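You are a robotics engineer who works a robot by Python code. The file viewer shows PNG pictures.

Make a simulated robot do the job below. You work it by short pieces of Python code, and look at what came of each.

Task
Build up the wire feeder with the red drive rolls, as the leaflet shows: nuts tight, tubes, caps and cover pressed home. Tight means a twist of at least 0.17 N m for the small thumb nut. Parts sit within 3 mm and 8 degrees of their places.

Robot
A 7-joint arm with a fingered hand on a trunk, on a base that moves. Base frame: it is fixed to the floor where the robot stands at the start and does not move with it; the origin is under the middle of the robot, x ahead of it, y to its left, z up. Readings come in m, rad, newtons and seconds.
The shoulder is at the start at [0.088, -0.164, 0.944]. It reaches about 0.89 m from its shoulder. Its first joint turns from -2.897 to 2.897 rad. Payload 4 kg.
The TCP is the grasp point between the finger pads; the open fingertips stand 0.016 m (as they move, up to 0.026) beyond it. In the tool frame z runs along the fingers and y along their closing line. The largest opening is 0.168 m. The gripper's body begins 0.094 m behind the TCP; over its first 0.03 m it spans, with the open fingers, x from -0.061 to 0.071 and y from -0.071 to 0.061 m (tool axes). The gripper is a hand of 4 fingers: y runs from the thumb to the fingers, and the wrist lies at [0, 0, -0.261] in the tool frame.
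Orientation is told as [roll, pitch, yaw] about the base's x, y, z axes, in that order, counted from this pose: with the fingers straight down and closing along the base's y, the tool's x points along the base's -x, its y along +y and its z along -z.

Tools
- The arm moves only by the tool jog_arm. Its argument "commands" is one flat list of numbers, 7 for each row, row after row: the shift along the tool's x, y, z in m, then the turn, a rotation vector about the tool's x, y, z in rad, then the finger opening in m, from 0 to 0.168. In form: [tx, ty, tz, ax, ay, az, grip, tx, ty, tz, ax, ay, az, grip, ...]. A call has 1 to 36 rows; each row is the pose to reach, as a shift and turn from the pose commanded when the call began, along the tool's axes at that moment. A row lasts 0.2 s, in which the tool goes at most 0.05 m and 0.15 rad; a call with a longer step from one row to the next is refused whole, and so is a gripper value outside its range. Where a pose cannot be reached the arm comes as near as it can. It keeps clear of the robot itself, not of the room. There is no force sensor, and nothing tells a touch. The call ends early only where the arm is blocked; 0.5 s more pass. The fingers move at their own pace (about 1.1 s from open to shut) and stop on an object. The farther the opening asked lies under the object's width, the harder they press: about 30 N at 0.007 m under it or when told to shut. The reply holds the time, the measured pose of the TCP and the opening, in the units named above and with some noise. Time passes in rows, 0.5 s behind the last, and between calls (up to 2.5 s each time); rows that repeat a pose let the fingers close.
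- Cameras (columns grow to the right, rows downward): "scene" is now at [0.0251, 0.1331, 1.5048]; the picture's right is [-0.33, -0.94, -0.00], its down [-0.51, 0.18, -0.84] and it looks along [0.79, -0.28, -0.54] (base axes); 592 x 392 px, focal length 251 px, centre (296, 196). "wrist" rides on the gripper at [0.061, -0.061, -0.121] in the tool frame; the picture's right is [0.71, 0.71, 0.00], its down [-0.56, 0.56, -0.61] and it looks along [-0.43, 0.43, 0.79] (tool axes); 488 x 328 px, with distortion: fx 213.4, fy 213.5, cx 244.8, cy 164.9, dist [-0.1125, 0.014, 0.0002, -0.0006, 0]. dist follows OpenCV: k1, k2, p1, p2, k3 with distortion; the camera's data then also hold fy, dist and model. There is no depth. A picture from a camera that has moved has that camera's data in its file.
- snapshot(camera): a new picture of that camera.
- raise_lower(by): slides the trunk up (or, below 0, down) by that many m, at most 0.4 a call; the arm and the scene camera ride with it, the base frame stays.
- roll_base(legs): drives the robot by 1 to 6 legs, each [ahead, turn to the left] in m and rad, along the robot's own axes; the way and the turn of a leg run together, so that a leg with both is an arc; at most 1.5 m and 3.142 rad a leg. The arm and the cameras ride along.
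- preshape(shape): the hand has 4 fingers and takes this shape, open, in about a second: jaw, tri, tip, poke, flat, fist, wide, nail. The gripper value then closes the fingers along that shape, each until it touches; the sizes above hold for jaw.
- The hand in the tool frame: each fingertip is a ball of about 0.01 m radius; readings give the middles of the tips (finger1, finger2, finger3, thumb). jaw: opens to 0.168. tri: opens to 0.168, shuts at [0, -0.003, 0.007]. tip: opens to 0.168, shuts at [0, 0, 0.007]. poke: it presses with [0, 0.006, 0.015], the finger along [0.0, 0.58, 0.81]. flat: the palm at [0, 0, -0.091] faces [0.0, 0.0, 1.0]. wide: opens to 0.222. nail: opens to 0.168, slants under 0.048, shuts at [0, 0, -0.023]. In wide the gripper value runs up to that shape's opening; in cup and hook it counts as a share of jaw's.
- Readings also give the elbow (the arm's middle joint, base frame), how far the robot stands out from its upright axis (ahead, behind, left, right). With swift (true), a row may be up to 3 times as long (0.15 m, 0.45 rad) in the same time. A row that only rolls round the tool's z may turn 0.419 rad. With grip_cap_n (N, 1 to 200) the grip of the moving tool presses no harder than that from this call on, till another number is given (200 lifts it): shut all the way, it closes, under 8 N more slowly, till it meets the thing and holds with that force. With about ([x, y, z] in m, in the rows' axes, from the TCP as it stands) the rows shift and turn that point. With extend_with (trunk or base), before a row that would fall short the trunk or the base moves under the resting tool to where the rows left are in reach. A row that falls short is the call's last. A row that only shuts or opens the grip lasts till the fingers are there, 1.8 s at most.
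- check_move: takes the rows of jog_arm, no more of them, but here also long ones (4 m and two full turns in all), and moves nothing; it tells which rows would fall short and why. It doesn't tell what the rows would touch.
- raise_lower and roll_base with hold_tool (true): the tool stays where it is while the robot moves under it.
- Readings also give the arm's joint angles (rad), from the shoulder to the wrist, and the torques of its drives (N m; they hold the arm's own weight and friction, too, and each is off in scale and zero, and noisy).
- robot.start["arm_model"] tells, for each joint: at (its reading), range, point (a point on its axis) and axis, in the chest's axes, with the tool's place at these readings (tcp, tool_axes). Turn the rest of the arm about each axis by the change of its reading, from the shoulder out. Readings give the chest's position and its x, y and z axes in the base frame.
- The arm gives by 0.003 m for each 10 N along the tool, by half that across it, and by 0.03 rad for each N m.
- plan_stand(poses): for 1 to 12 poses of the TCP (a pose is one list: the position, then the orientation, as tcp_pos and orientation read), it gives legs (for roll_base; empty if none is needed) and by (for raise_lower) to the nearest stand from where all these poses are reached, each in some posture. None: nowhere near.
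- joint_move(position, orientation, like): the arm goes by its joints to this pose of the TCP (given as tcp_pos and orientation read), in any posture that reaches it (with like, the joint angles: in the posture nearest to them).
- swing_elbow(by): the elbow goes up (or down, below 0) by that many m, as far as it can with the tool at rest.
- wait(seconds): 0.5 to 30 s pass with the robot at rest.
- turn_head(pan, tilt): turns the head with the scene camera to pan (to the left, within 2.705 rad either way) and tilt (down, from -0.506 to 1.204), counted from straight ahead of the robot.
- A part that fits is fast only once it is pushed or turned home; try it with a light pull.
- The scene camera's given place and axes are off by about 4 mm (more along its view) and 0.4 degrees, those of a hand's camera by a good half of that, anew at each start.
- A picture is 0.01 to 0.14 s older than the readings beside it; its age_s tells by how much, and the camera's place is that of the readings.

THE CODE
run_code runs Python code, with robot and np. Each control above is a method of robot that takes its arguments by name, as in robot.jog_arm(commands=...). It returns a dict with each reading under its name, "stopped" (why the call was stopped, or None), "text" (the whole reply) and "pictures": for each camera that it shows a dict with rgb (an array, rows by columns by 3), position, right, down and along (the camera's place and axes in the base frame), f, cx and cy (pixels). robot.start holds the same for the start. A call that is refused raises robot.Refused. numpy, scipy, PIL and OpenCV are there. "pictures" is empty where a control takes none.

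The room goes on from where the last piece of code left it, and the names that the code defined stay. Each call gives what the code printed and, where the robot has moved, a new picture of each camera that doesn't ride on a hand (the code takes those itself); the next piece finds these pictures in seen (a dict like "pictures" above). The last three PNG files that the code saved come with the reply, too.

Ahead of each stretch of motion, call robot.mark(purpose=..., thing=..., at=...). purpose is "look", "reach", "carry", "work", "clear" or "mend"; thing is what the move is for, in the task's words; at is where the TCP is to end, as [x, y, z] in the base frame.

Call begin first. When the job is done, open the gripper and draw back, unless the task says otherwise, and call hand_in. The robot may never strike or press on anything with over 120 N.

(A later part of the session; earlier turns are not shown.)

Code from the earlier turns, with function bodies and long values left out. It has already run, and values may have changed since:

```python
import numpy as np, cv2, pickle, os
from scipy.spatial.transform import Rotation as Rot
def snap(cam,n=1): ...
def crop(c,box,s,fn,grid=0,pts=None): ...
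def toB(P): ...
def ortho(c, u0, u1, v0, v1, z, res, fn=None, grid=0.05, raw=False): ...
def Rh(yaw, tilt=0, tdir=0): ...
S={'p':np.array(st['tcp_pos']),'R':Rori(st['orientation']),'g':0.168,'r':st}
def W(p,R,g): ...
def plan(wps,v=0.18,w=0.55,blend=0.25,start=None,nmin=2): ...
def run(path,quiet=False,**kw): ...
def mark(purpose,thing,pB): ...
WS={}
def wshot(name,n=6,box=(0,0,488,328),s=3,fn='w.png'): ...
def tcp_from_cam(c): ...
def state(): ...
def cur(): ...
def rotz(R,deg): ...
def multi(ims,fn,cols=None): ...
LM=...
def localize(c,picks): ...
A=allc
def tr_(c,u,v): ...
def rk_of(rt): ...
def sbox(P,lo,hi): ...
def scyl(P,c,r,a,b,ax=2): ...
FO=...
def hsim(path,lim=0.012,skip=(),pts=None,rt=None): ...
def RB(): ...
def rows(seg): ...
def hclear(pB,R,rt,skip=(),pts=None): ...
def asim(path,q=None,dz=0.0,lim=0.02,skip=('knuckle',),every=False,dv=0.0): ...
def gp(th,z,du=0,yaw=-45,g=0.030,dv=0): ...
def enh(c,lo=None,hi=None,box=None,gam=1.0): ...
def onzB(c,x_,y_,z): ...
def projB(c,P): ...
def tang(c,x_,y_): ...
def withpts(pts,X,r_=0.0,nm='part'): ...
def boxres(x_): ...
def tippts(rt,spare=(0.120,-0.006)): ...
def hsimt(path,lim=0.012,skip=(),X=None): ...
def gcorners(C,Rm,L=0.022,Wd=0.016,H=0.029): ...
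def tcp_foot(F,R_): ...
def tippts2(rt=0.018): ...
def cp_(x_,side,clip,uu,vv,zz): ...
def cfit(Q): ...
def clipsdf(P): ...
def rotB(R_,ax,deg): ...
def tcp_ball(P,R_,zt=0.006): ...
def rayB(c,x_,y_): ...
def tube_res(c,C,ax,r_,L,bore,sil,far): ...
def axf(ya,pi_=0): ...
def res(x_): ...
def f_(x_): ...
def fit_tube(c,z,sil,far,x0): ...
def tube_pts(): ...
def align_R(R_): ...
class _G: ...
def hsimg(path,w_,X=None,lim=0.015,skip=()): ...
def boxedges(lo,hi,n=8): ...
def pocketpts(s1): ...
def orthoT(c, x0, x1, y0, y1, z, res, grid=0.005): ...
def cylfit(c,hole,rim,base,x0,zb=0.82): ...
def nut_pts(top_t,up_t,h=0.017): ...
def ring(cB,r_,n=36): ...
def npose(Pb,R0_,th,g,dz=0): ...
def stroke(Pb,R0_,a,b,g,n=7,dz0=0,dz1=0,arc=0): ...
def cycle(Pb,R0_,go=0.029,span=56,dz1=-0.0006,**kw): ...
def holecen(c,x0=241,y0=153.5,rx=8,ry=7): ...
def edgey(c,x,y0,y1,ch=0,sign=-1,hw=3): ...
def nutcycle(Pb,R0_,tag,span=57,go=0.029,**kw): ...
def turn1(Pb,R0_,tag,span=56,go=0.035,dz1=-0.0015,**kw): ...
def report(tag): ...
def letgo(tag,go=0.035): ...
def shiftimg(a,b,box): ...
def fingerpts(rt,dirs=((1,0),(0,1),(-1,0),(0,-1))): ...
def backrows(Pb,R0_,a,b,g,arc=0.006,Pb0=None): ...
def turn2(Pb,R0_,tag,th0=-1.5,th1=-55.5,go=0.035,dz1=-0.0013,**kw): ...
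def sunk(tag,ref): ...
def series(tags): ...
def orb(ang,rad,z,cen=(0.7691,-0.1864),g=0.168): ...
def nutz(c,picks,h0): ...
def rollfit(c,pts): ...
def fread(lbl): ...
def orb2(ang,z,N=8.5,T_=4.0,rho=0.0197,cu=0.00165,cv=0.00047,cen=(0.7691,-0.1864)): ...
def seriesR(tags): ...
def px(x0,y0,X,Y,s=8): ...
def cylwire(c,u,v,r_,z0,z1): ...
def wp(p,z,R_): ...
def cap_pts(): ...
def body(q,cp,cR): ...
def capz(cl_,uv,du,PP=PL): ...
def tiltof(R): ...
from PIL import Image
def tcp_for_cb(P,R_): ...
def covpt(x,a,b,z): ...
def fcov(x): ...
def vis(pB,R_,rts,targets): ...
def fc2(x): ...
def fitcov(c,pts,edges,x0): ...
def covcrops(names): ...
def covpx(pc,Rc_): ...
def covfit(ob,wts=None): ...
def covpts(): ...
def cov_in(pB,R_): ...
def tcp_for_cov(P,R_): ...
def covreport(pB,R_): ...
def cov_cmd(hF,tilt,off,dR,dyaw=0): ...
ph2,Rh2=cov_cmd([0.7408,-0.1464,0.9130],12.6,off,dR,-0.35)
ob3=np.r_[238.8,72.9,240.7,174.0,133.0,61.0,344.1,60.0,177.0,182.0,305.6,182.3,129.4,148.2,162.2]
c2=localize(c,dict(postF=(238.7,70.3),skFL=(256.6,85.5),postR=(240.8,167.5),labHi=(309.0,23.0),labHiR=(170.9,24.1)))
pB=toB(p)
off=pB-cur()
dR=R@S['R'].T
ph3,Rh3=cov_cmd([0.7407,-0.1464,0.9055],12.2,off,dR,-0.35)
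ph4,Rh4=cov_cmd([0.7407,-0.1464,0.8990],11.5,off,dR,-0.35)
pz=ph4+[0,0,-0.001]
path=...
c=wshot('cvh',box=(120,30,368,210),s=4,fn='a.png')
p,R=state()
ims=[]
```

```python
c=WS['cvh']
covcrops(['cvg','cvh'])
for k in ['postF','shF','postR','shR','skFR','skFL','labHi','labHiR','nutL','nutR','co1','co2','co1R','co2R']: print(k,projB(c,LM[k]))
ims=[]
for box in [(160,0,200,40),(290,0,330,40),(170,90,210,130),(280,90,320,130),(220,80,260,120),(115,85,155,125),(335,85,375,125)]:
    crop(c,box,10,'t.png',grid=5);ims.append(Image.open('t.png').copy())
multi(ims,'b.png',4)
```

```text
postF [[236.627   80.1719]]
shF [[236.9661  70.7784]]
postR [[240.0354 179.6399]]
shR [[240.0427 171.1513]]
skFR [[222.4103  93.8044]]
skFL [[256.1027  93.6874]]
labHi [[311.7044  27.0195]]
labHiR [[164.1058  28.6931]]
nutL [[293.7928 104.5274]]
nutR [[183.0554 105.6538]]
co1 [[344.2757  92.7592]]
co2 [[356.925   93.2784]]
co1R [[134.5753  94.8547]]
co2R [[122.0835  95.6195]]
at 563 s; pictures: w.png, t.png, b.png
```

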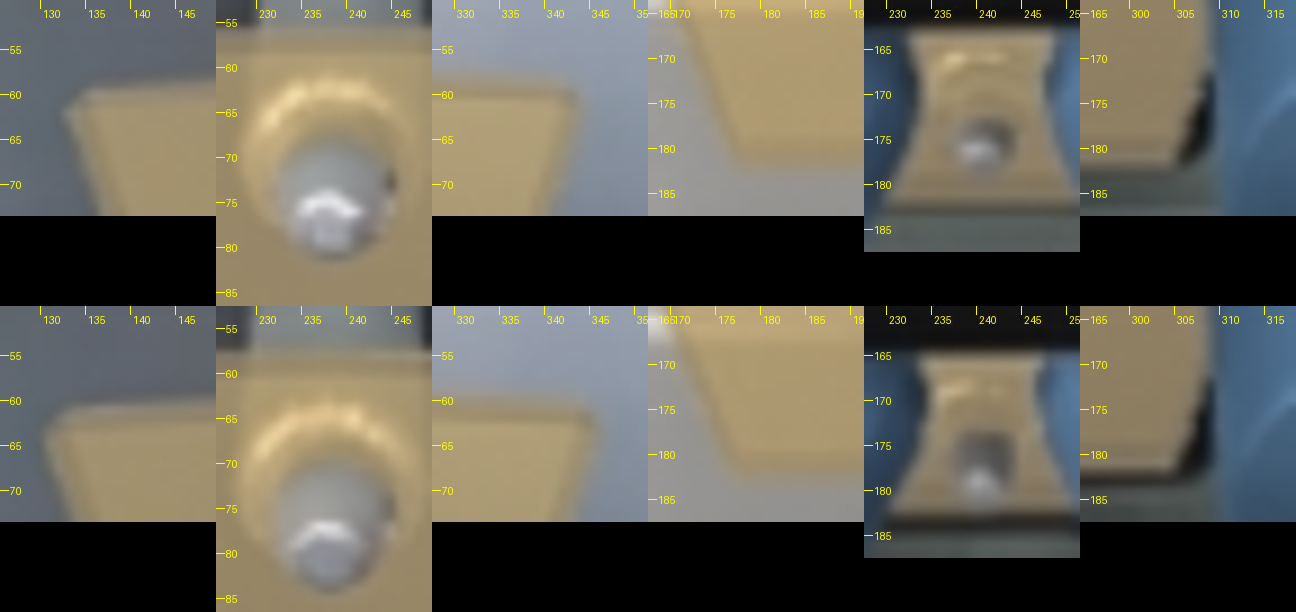

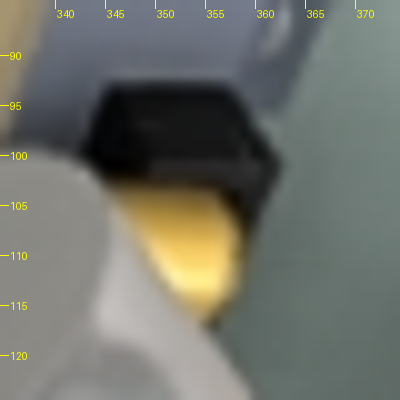

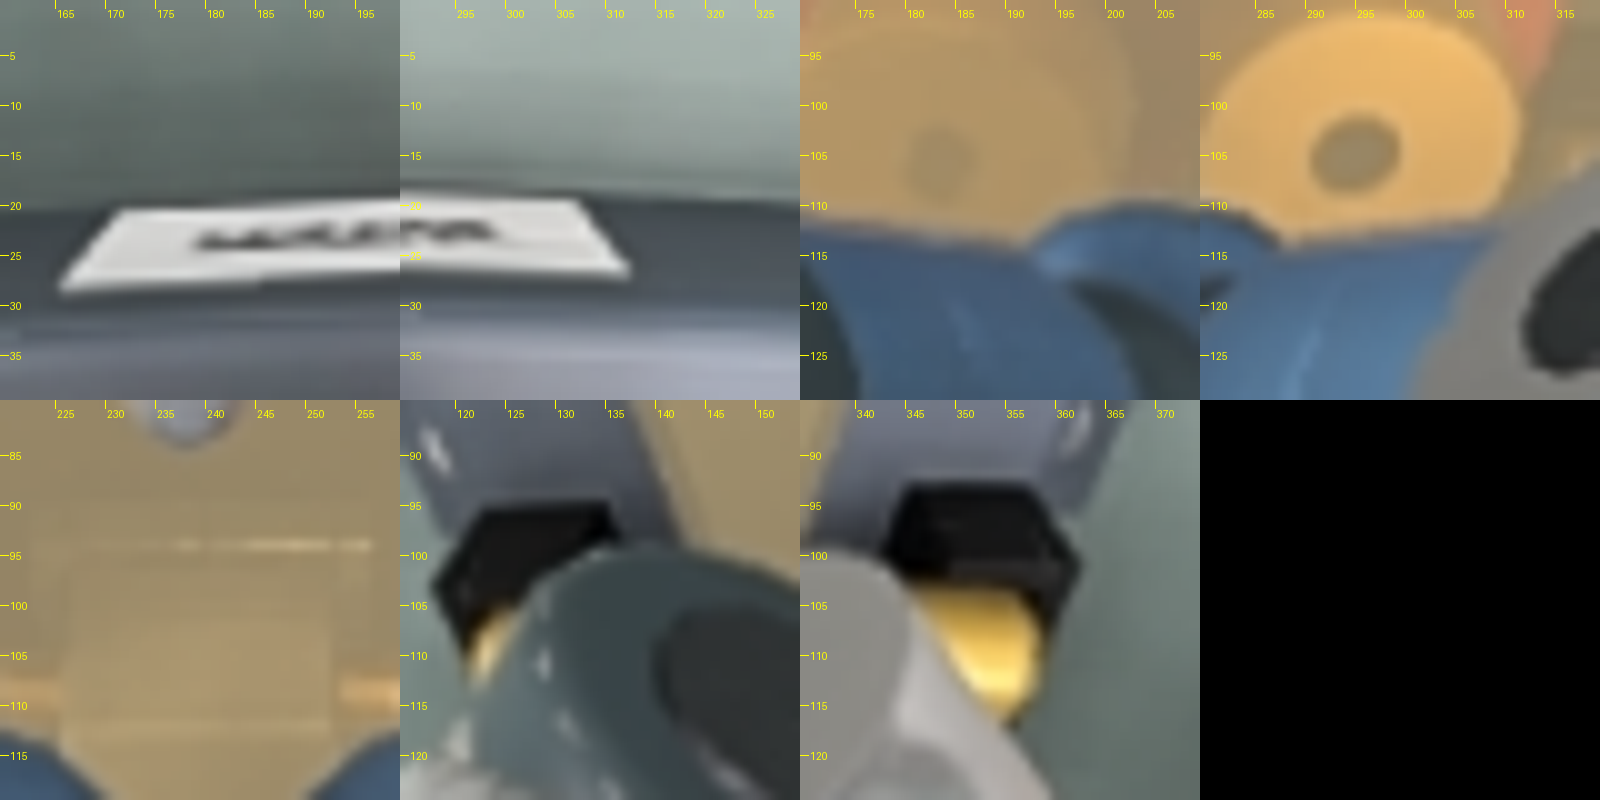

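```python
ob4=np.r_[238.0,75.0,240.6,174.5,130.7,62.8,346.0,61.6,176.9,182.3,305.6,182.3,131.3,150.3,164.2]
pct,Rct=covfit(ob4,[1,.3,1,.3,1,1,1,1,1,1,1,1,1,.5,1])
c2=localize(c,dict(postF=(237.8,80.3),postR=(240.5,180.0),skFL=(256.8,93.6),labHi=(313,27.2),labHiR=(165.2,28.8),nutL=(295.0,104.8),nutR=(183.5,105.7),co1=(345,92.6),co2=(357.5,93),co1R=(135.3,94.5),co2R=(122.6,95.4)))
p,R=tcp_from_cam(c2);pB=toB(p);covreport(pB,R)
```

```text
shift mm [-0.07 -0.56  3.98] rot deg [-2.5   0.05  0.07] [-0.2 -0.1  0.   0.4  0.  -0.2  0.   0.2  0.2  0.1 -0.1 -0.2 -0.2 -0.1  0.2]
offset [-0.5179 -0.3863  0.5352 -0.0071 -0.6281 -0.1709] res px [-0.  -0.1  0.2 -0.3  0.1  0.1 -0.3 -0.1 -0.3 -0.2 -0.3 -0.2  0.4 -0.1  0.   0.3  0.2  0.4 -0.1  0.3  0.1  0.1]
tcp [ 0.7886 -0.1455  0.923 ] centre [ 0.7897 -0.1464  0.902 ] 
 holeF [ 0.7412 -0.1463  0.9012] holeR [ 0.8382 -0.1465  0.9027] up [-0.0151 -0.0079  0.9999] handle [0.002  1.     0.0079]
at 563 s; pictures: none, as the robot has not moved
```

```python
p0_=cur();pt=np.array([ph4[0]+0.0002,ph4[1],0.9272])
r=run([W(p0_+(pt-p0_)*t,Rh4,0) for t in (0.35,0.7,0.9,1,1)])
c=wshot('cvi',box=(120,30,368,210),s=4,fn='a.png')
p,R=state()
ims=[]
for k in ('cvh','cvi'):
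  for box in [(222,55,262,95),(222,155,262,195)]:
    crop(WS[k],box,12,'t.png',grid=5);ims.append(Image.open('t.png').copy())
multi(ims,'b.png',2)
```

```text
t 563.9 tcpB [ 0.7895 -0.1452  0.9249] err [ 2.1459 -1.1226 -2.3   ] rot [-2.2504  7.2975 -4.8126] w 0.0305 stop None
  q [0.787, 0.199, 0.253, 1.445, 0.361, 1.265, -0.559] tau [-1.94, -0.62, -10.18, -11.36, -0.13, -0.43, 0.05] chest z 0.9365
  tips [[0.0201, 0.0006, 0.0056], [0.0003, 0.0201, 0.0049], [-0.0199, 0.0009, 0.0049], [0.0006, -0.0198, 0.0043]]
settled [ 0.789  -0.1455  0.9242] err mm [ 1.6228 -1.4197 -2.9858] rot mrad [-1.3263  8.1604 -4.3498]
at 564 s; pictures: scene, a.png, t.png, b.png
```

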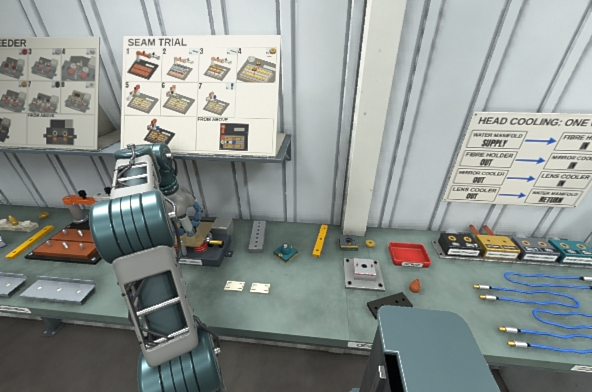

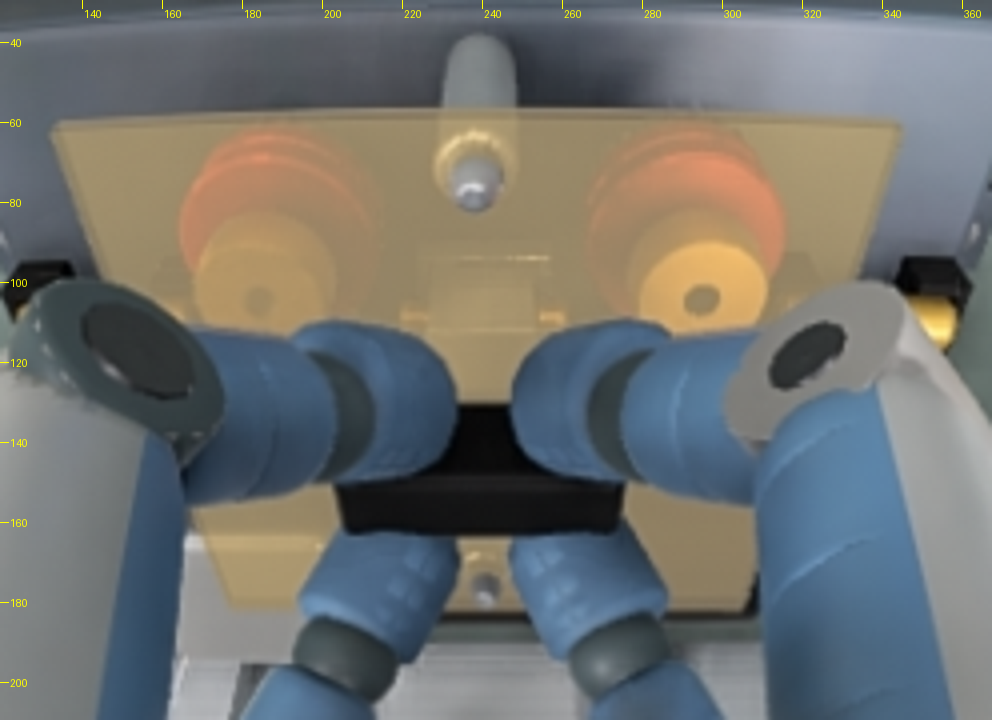

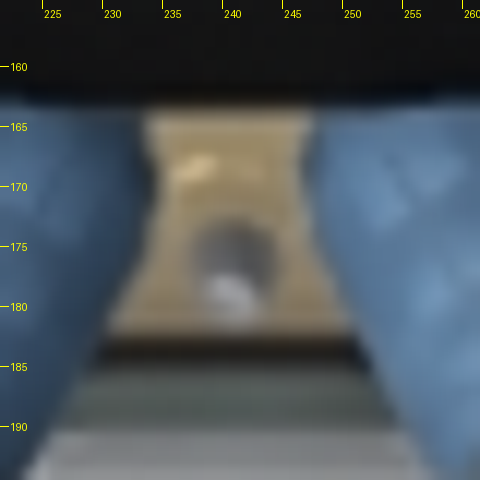

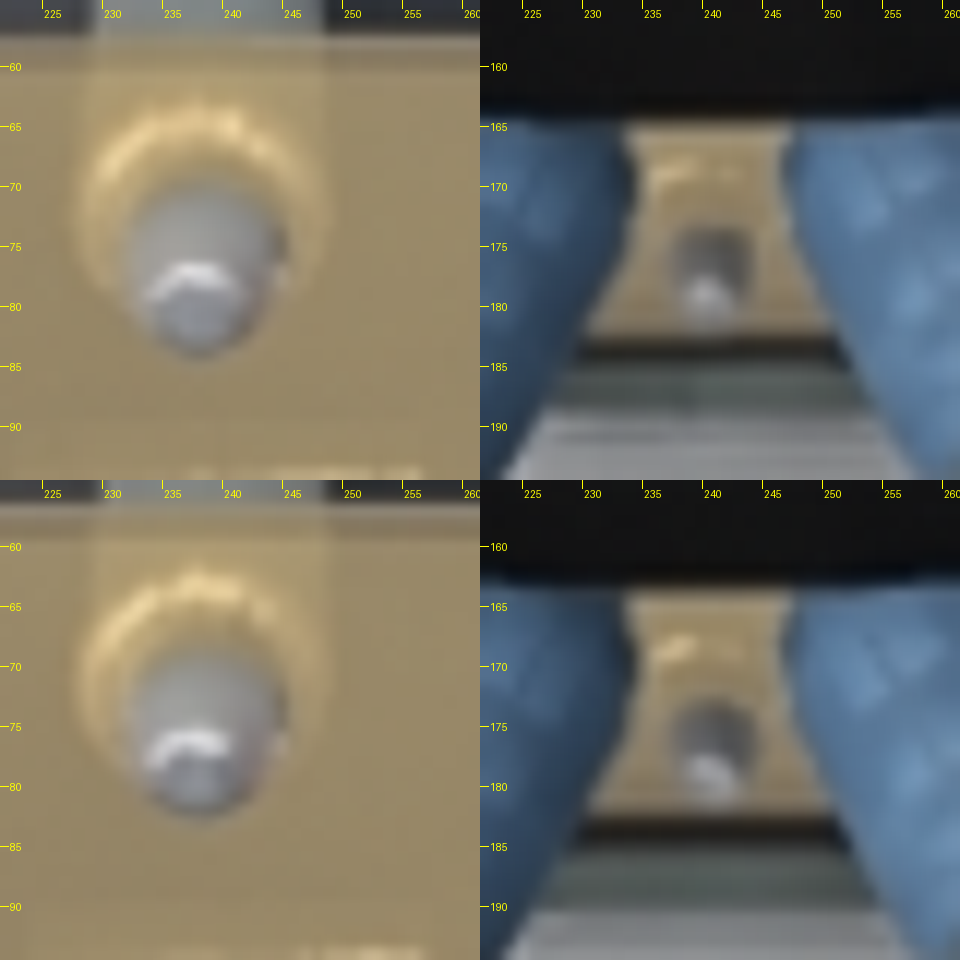

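```python
FO['cover']=lambda Q:np.minimum(sdb(Q,[0.7892,-0.1464,0.9025],[0.0584,0.0617,0.002]),sdb(Q,[0.7892,-0.1464,0.915],[0.007,0.025,0.0105]))
def sdb(Q,c_,h_):
    d_=np.abs(Q-np.array(c_))-np.array(h_);return np.linalg.norm(np.maximum(d_,0),axis=1)+np.minimum(d_.max(1),0)
pe=np.array([0.645,-0.1455,0.985]);Re=Rh(-45,14,0)
we=[W([0.7868,-0.144,0.9385],Rh(-45,13.3,0),0.044),W([0.783,-0.144,0.951],Rh(-45,14.5,0),0.048),W([0.745,-0.1445,0.966],Rh(-45,14.5,0),0.07),W(pe,Re,0.15)]
pe_=plan(we,v=0.12,blend=0.18,start=(S['p'],S['R'],0.042))
asim([W(toB(w[0])+off,w[1],0) for w in pe_],lim=0.03)
for w in pe_: print(toB(w[0]),round(w[2],3),hclear(toB(w[0])+off,w[1],w[2]/2+0.0095)['cover'])
print(robot.check_move(commands=rows(pe_))['text'])
```

```text
n 9 q [ 0.52  0.21 -0.14  1.71  0.84  1.33 -0.79] e 0.0 {'shelf/j6': (0.0199, 0), 'leaf/j6': (0.0186, 0), 'shelf/neck': (0.0064, 0), 'leaf/neck': (0.0064, 0)}
[ 0.787  -0.144   0.9316] 0.043 (0.0045, 'f0d0.0')
[ 0.78   -0.1441  0.9493] 0.049 (0.0146, 'f2d0.0')
[ 0.761  -0.1443  0.9597] 0.061 (0.0242, 'f2d0.0')
[ 0.7383 -0.1446  0.967 ] 0.076 (0.0345, 'f2d0.0')
[ 0.7148 -0.1448  0.9717] 0.094 (0.0476, 'f1d0.0')
[ 0.6912 -0.145   0.9762] 0.113 (0.0633, 'f1d0.0')
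[ 0.6688 -0.1453  0.9805] 0.131 (0.0722, 'f2d0.0')
[ 0.6488 -0.1455  0.9843] 0.147 (0.0798, 'f2d0.0')
[ 0.645  -0.1455  0.985 ] 0.15 (0.0815, 'f1d0.0')
every row is in reach
fingertips at the last pose, as now bent (base frame): [[0.645, -0.055, 0.976], [0.673, -0.051, 0.983], [0.676, -0.079, 0.983], [0.649, -0.083, 0.977]]
at 564 s; pictures: scene
```

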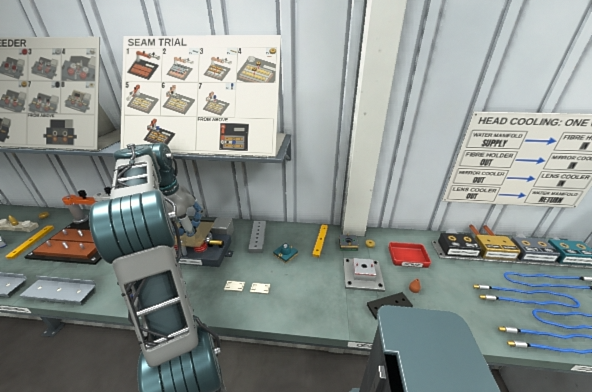

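```python
mark('clear','cover',pe)
r=run([W(cur(),Rh4,0.042)],quiet=True);print(r['width'],r['fingertips'])
if r['width']>0.036:
    r=run(pe_)
c=wshot('fin',n=10,box=(140,90,350,230),s=5,fn='a.png')
crop(c,(0,0,488,328),2,'b.png')
```

```text
0.0394 [[0.0264, 0.0004, 0.0054], [-0.0003, 0.0257, 0.0058], [-0.0263, 0.0, 0.0053], [0.0003, -0.0257, 0.0049]]
t 567.2 tcpB [ 0.6469 -0.1472  0.986 ] err [ 1.8549 -1.7451  1.    ] rot [ 1.0238  1.6885 -2.1134] w 0.1472 stop None
  q [0.538, 0.176, -0.136, 1.698, 0.86, 1.332, -0.801] tau [0.25, 0.37, -4.34, -8.62, -0.09, -0.29, -0.08] chest z 0.9349
  tips [[0.0834, 0.0, 0.0059], [-0.0002, 0.0841, 0.0057], [-0.0826, -0.0004, 0.0057], [0.0003, -0.0851, 0.006]]
at 567 s; pictures: scene, a.png, b.png
```

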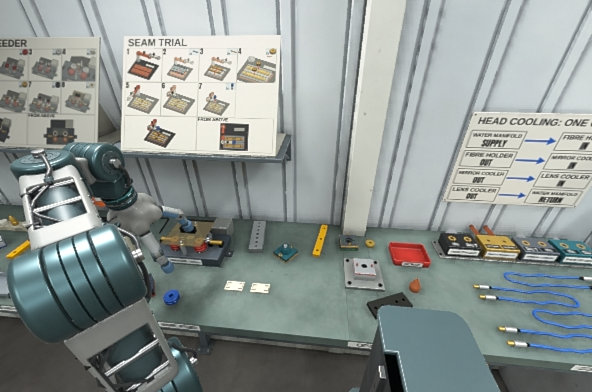

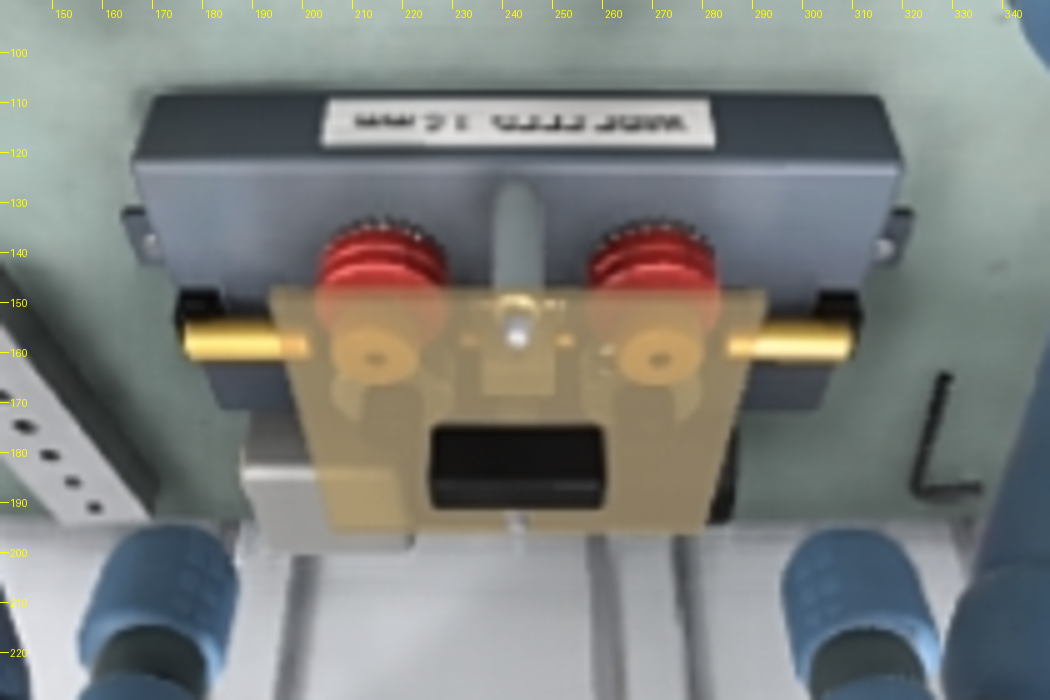

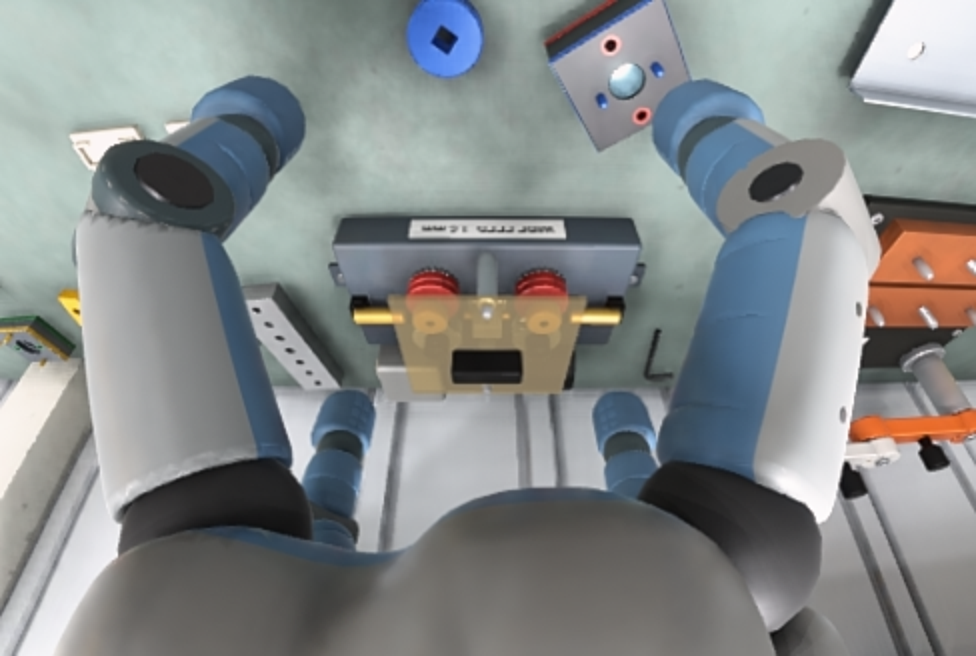

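```python
c=WS['fin']
for k in ['postF','postR','labHi','labHiR','nutL','nutR','co2','co2R']: print(k,projB(c,LM[k]))
c2=localize(c,dict(postF=(243.2,157.0),labHi=(282.8,119.2),labHiR=(203.6,118.9),nutL=(271.5,161.6),nutR=(214.7,161.4),postR=(243,196.3)))
for z in (0.902,0.904,0.906):
    print(z,[onzB(c2,*uv,z)[:2].round(4) for uv in [(193.3,147.8),(293,148.2),(205.4,196),(280,196.3)]])
sc=snap('scene',8);A['d1']=sc
ortho(sc,0.5,1.0,-1.3,0.0,0.825,0.001,'a.png',grid=0.1);a=Image.open('a.png').copy()
ortho(A['c0'],0.5,1.0,-1.3,0.0,0.825,0.001,'a.png',grid=0.1);b=Image.open('a.png').copy()
multi([b,a],'a.png',1)
crop(sc,(150,205,240,275),10,'b.png')
```

```text
postF [[243.2631 158.0485]]
postR [[243.2865 196.054 ]]
labHi [[282.9298 118.9478]]
labHiR [[203.7995 118.7872]]
nutL [[271.7942 161.4147]]
nutR [[214.8567 161.3353]]
co2 [[310.9973 148.1835]]
co2R [[175.7115 147.9672]]
offset [-0.0303  0.4518  0.5408 -0.023   0.1353  0.039 ] res px [-0.1  1.1 -0.  -0.1  0.  -0.   0.1 -0.1 -0.   0.   0.1 -0.2]
0.902 [array([ 0.7311, -0.2083]), array([ 0.7315, -0.0841]), array([ 0.8507, -0.2102]), array([ 0.8514, -0.0842])]
0.904 [array([ 0.7289, -0.2076]), array([ 0.7293, -0.0848]), array([ 0.8472, -0.2095]), array([ 0.8479, -0.0849])]
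0.906 [array([ 0.7268, -0.2069]), array([ 0.7271, -0.0855]), array([ 0.8437, -0.2087]), array([ 0.8443, -0.0856])]
at 567 s; pictures: a.png, b.png
```

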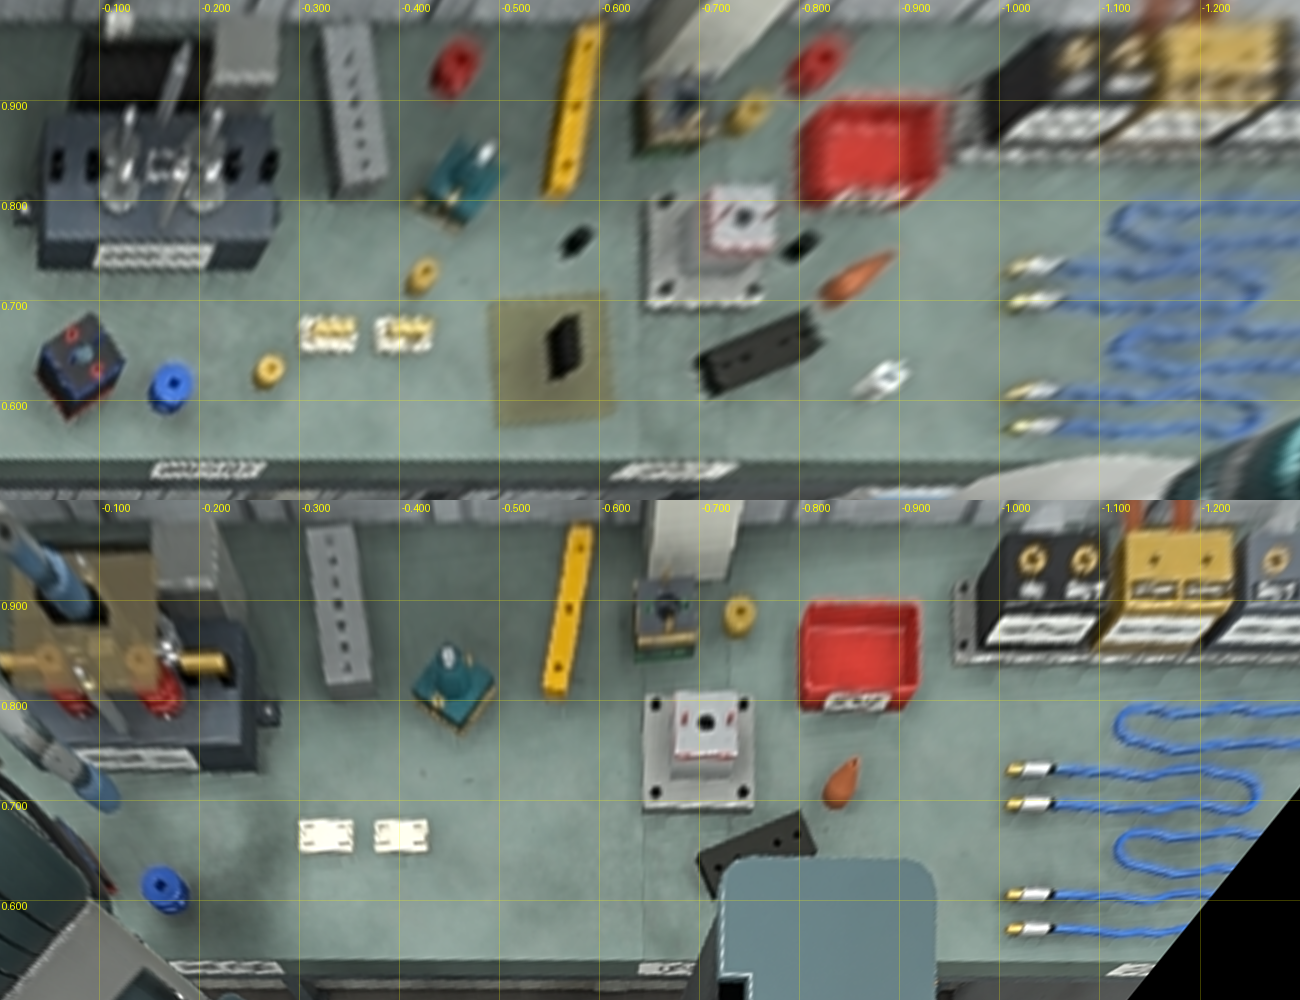

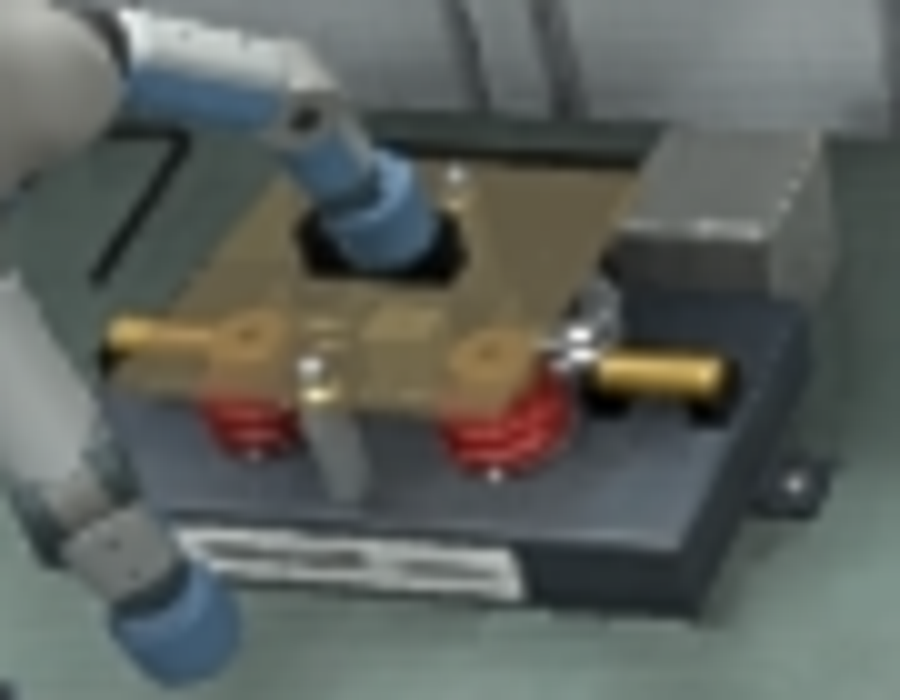

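Request:
hand_in()

```text
Handed in.
```

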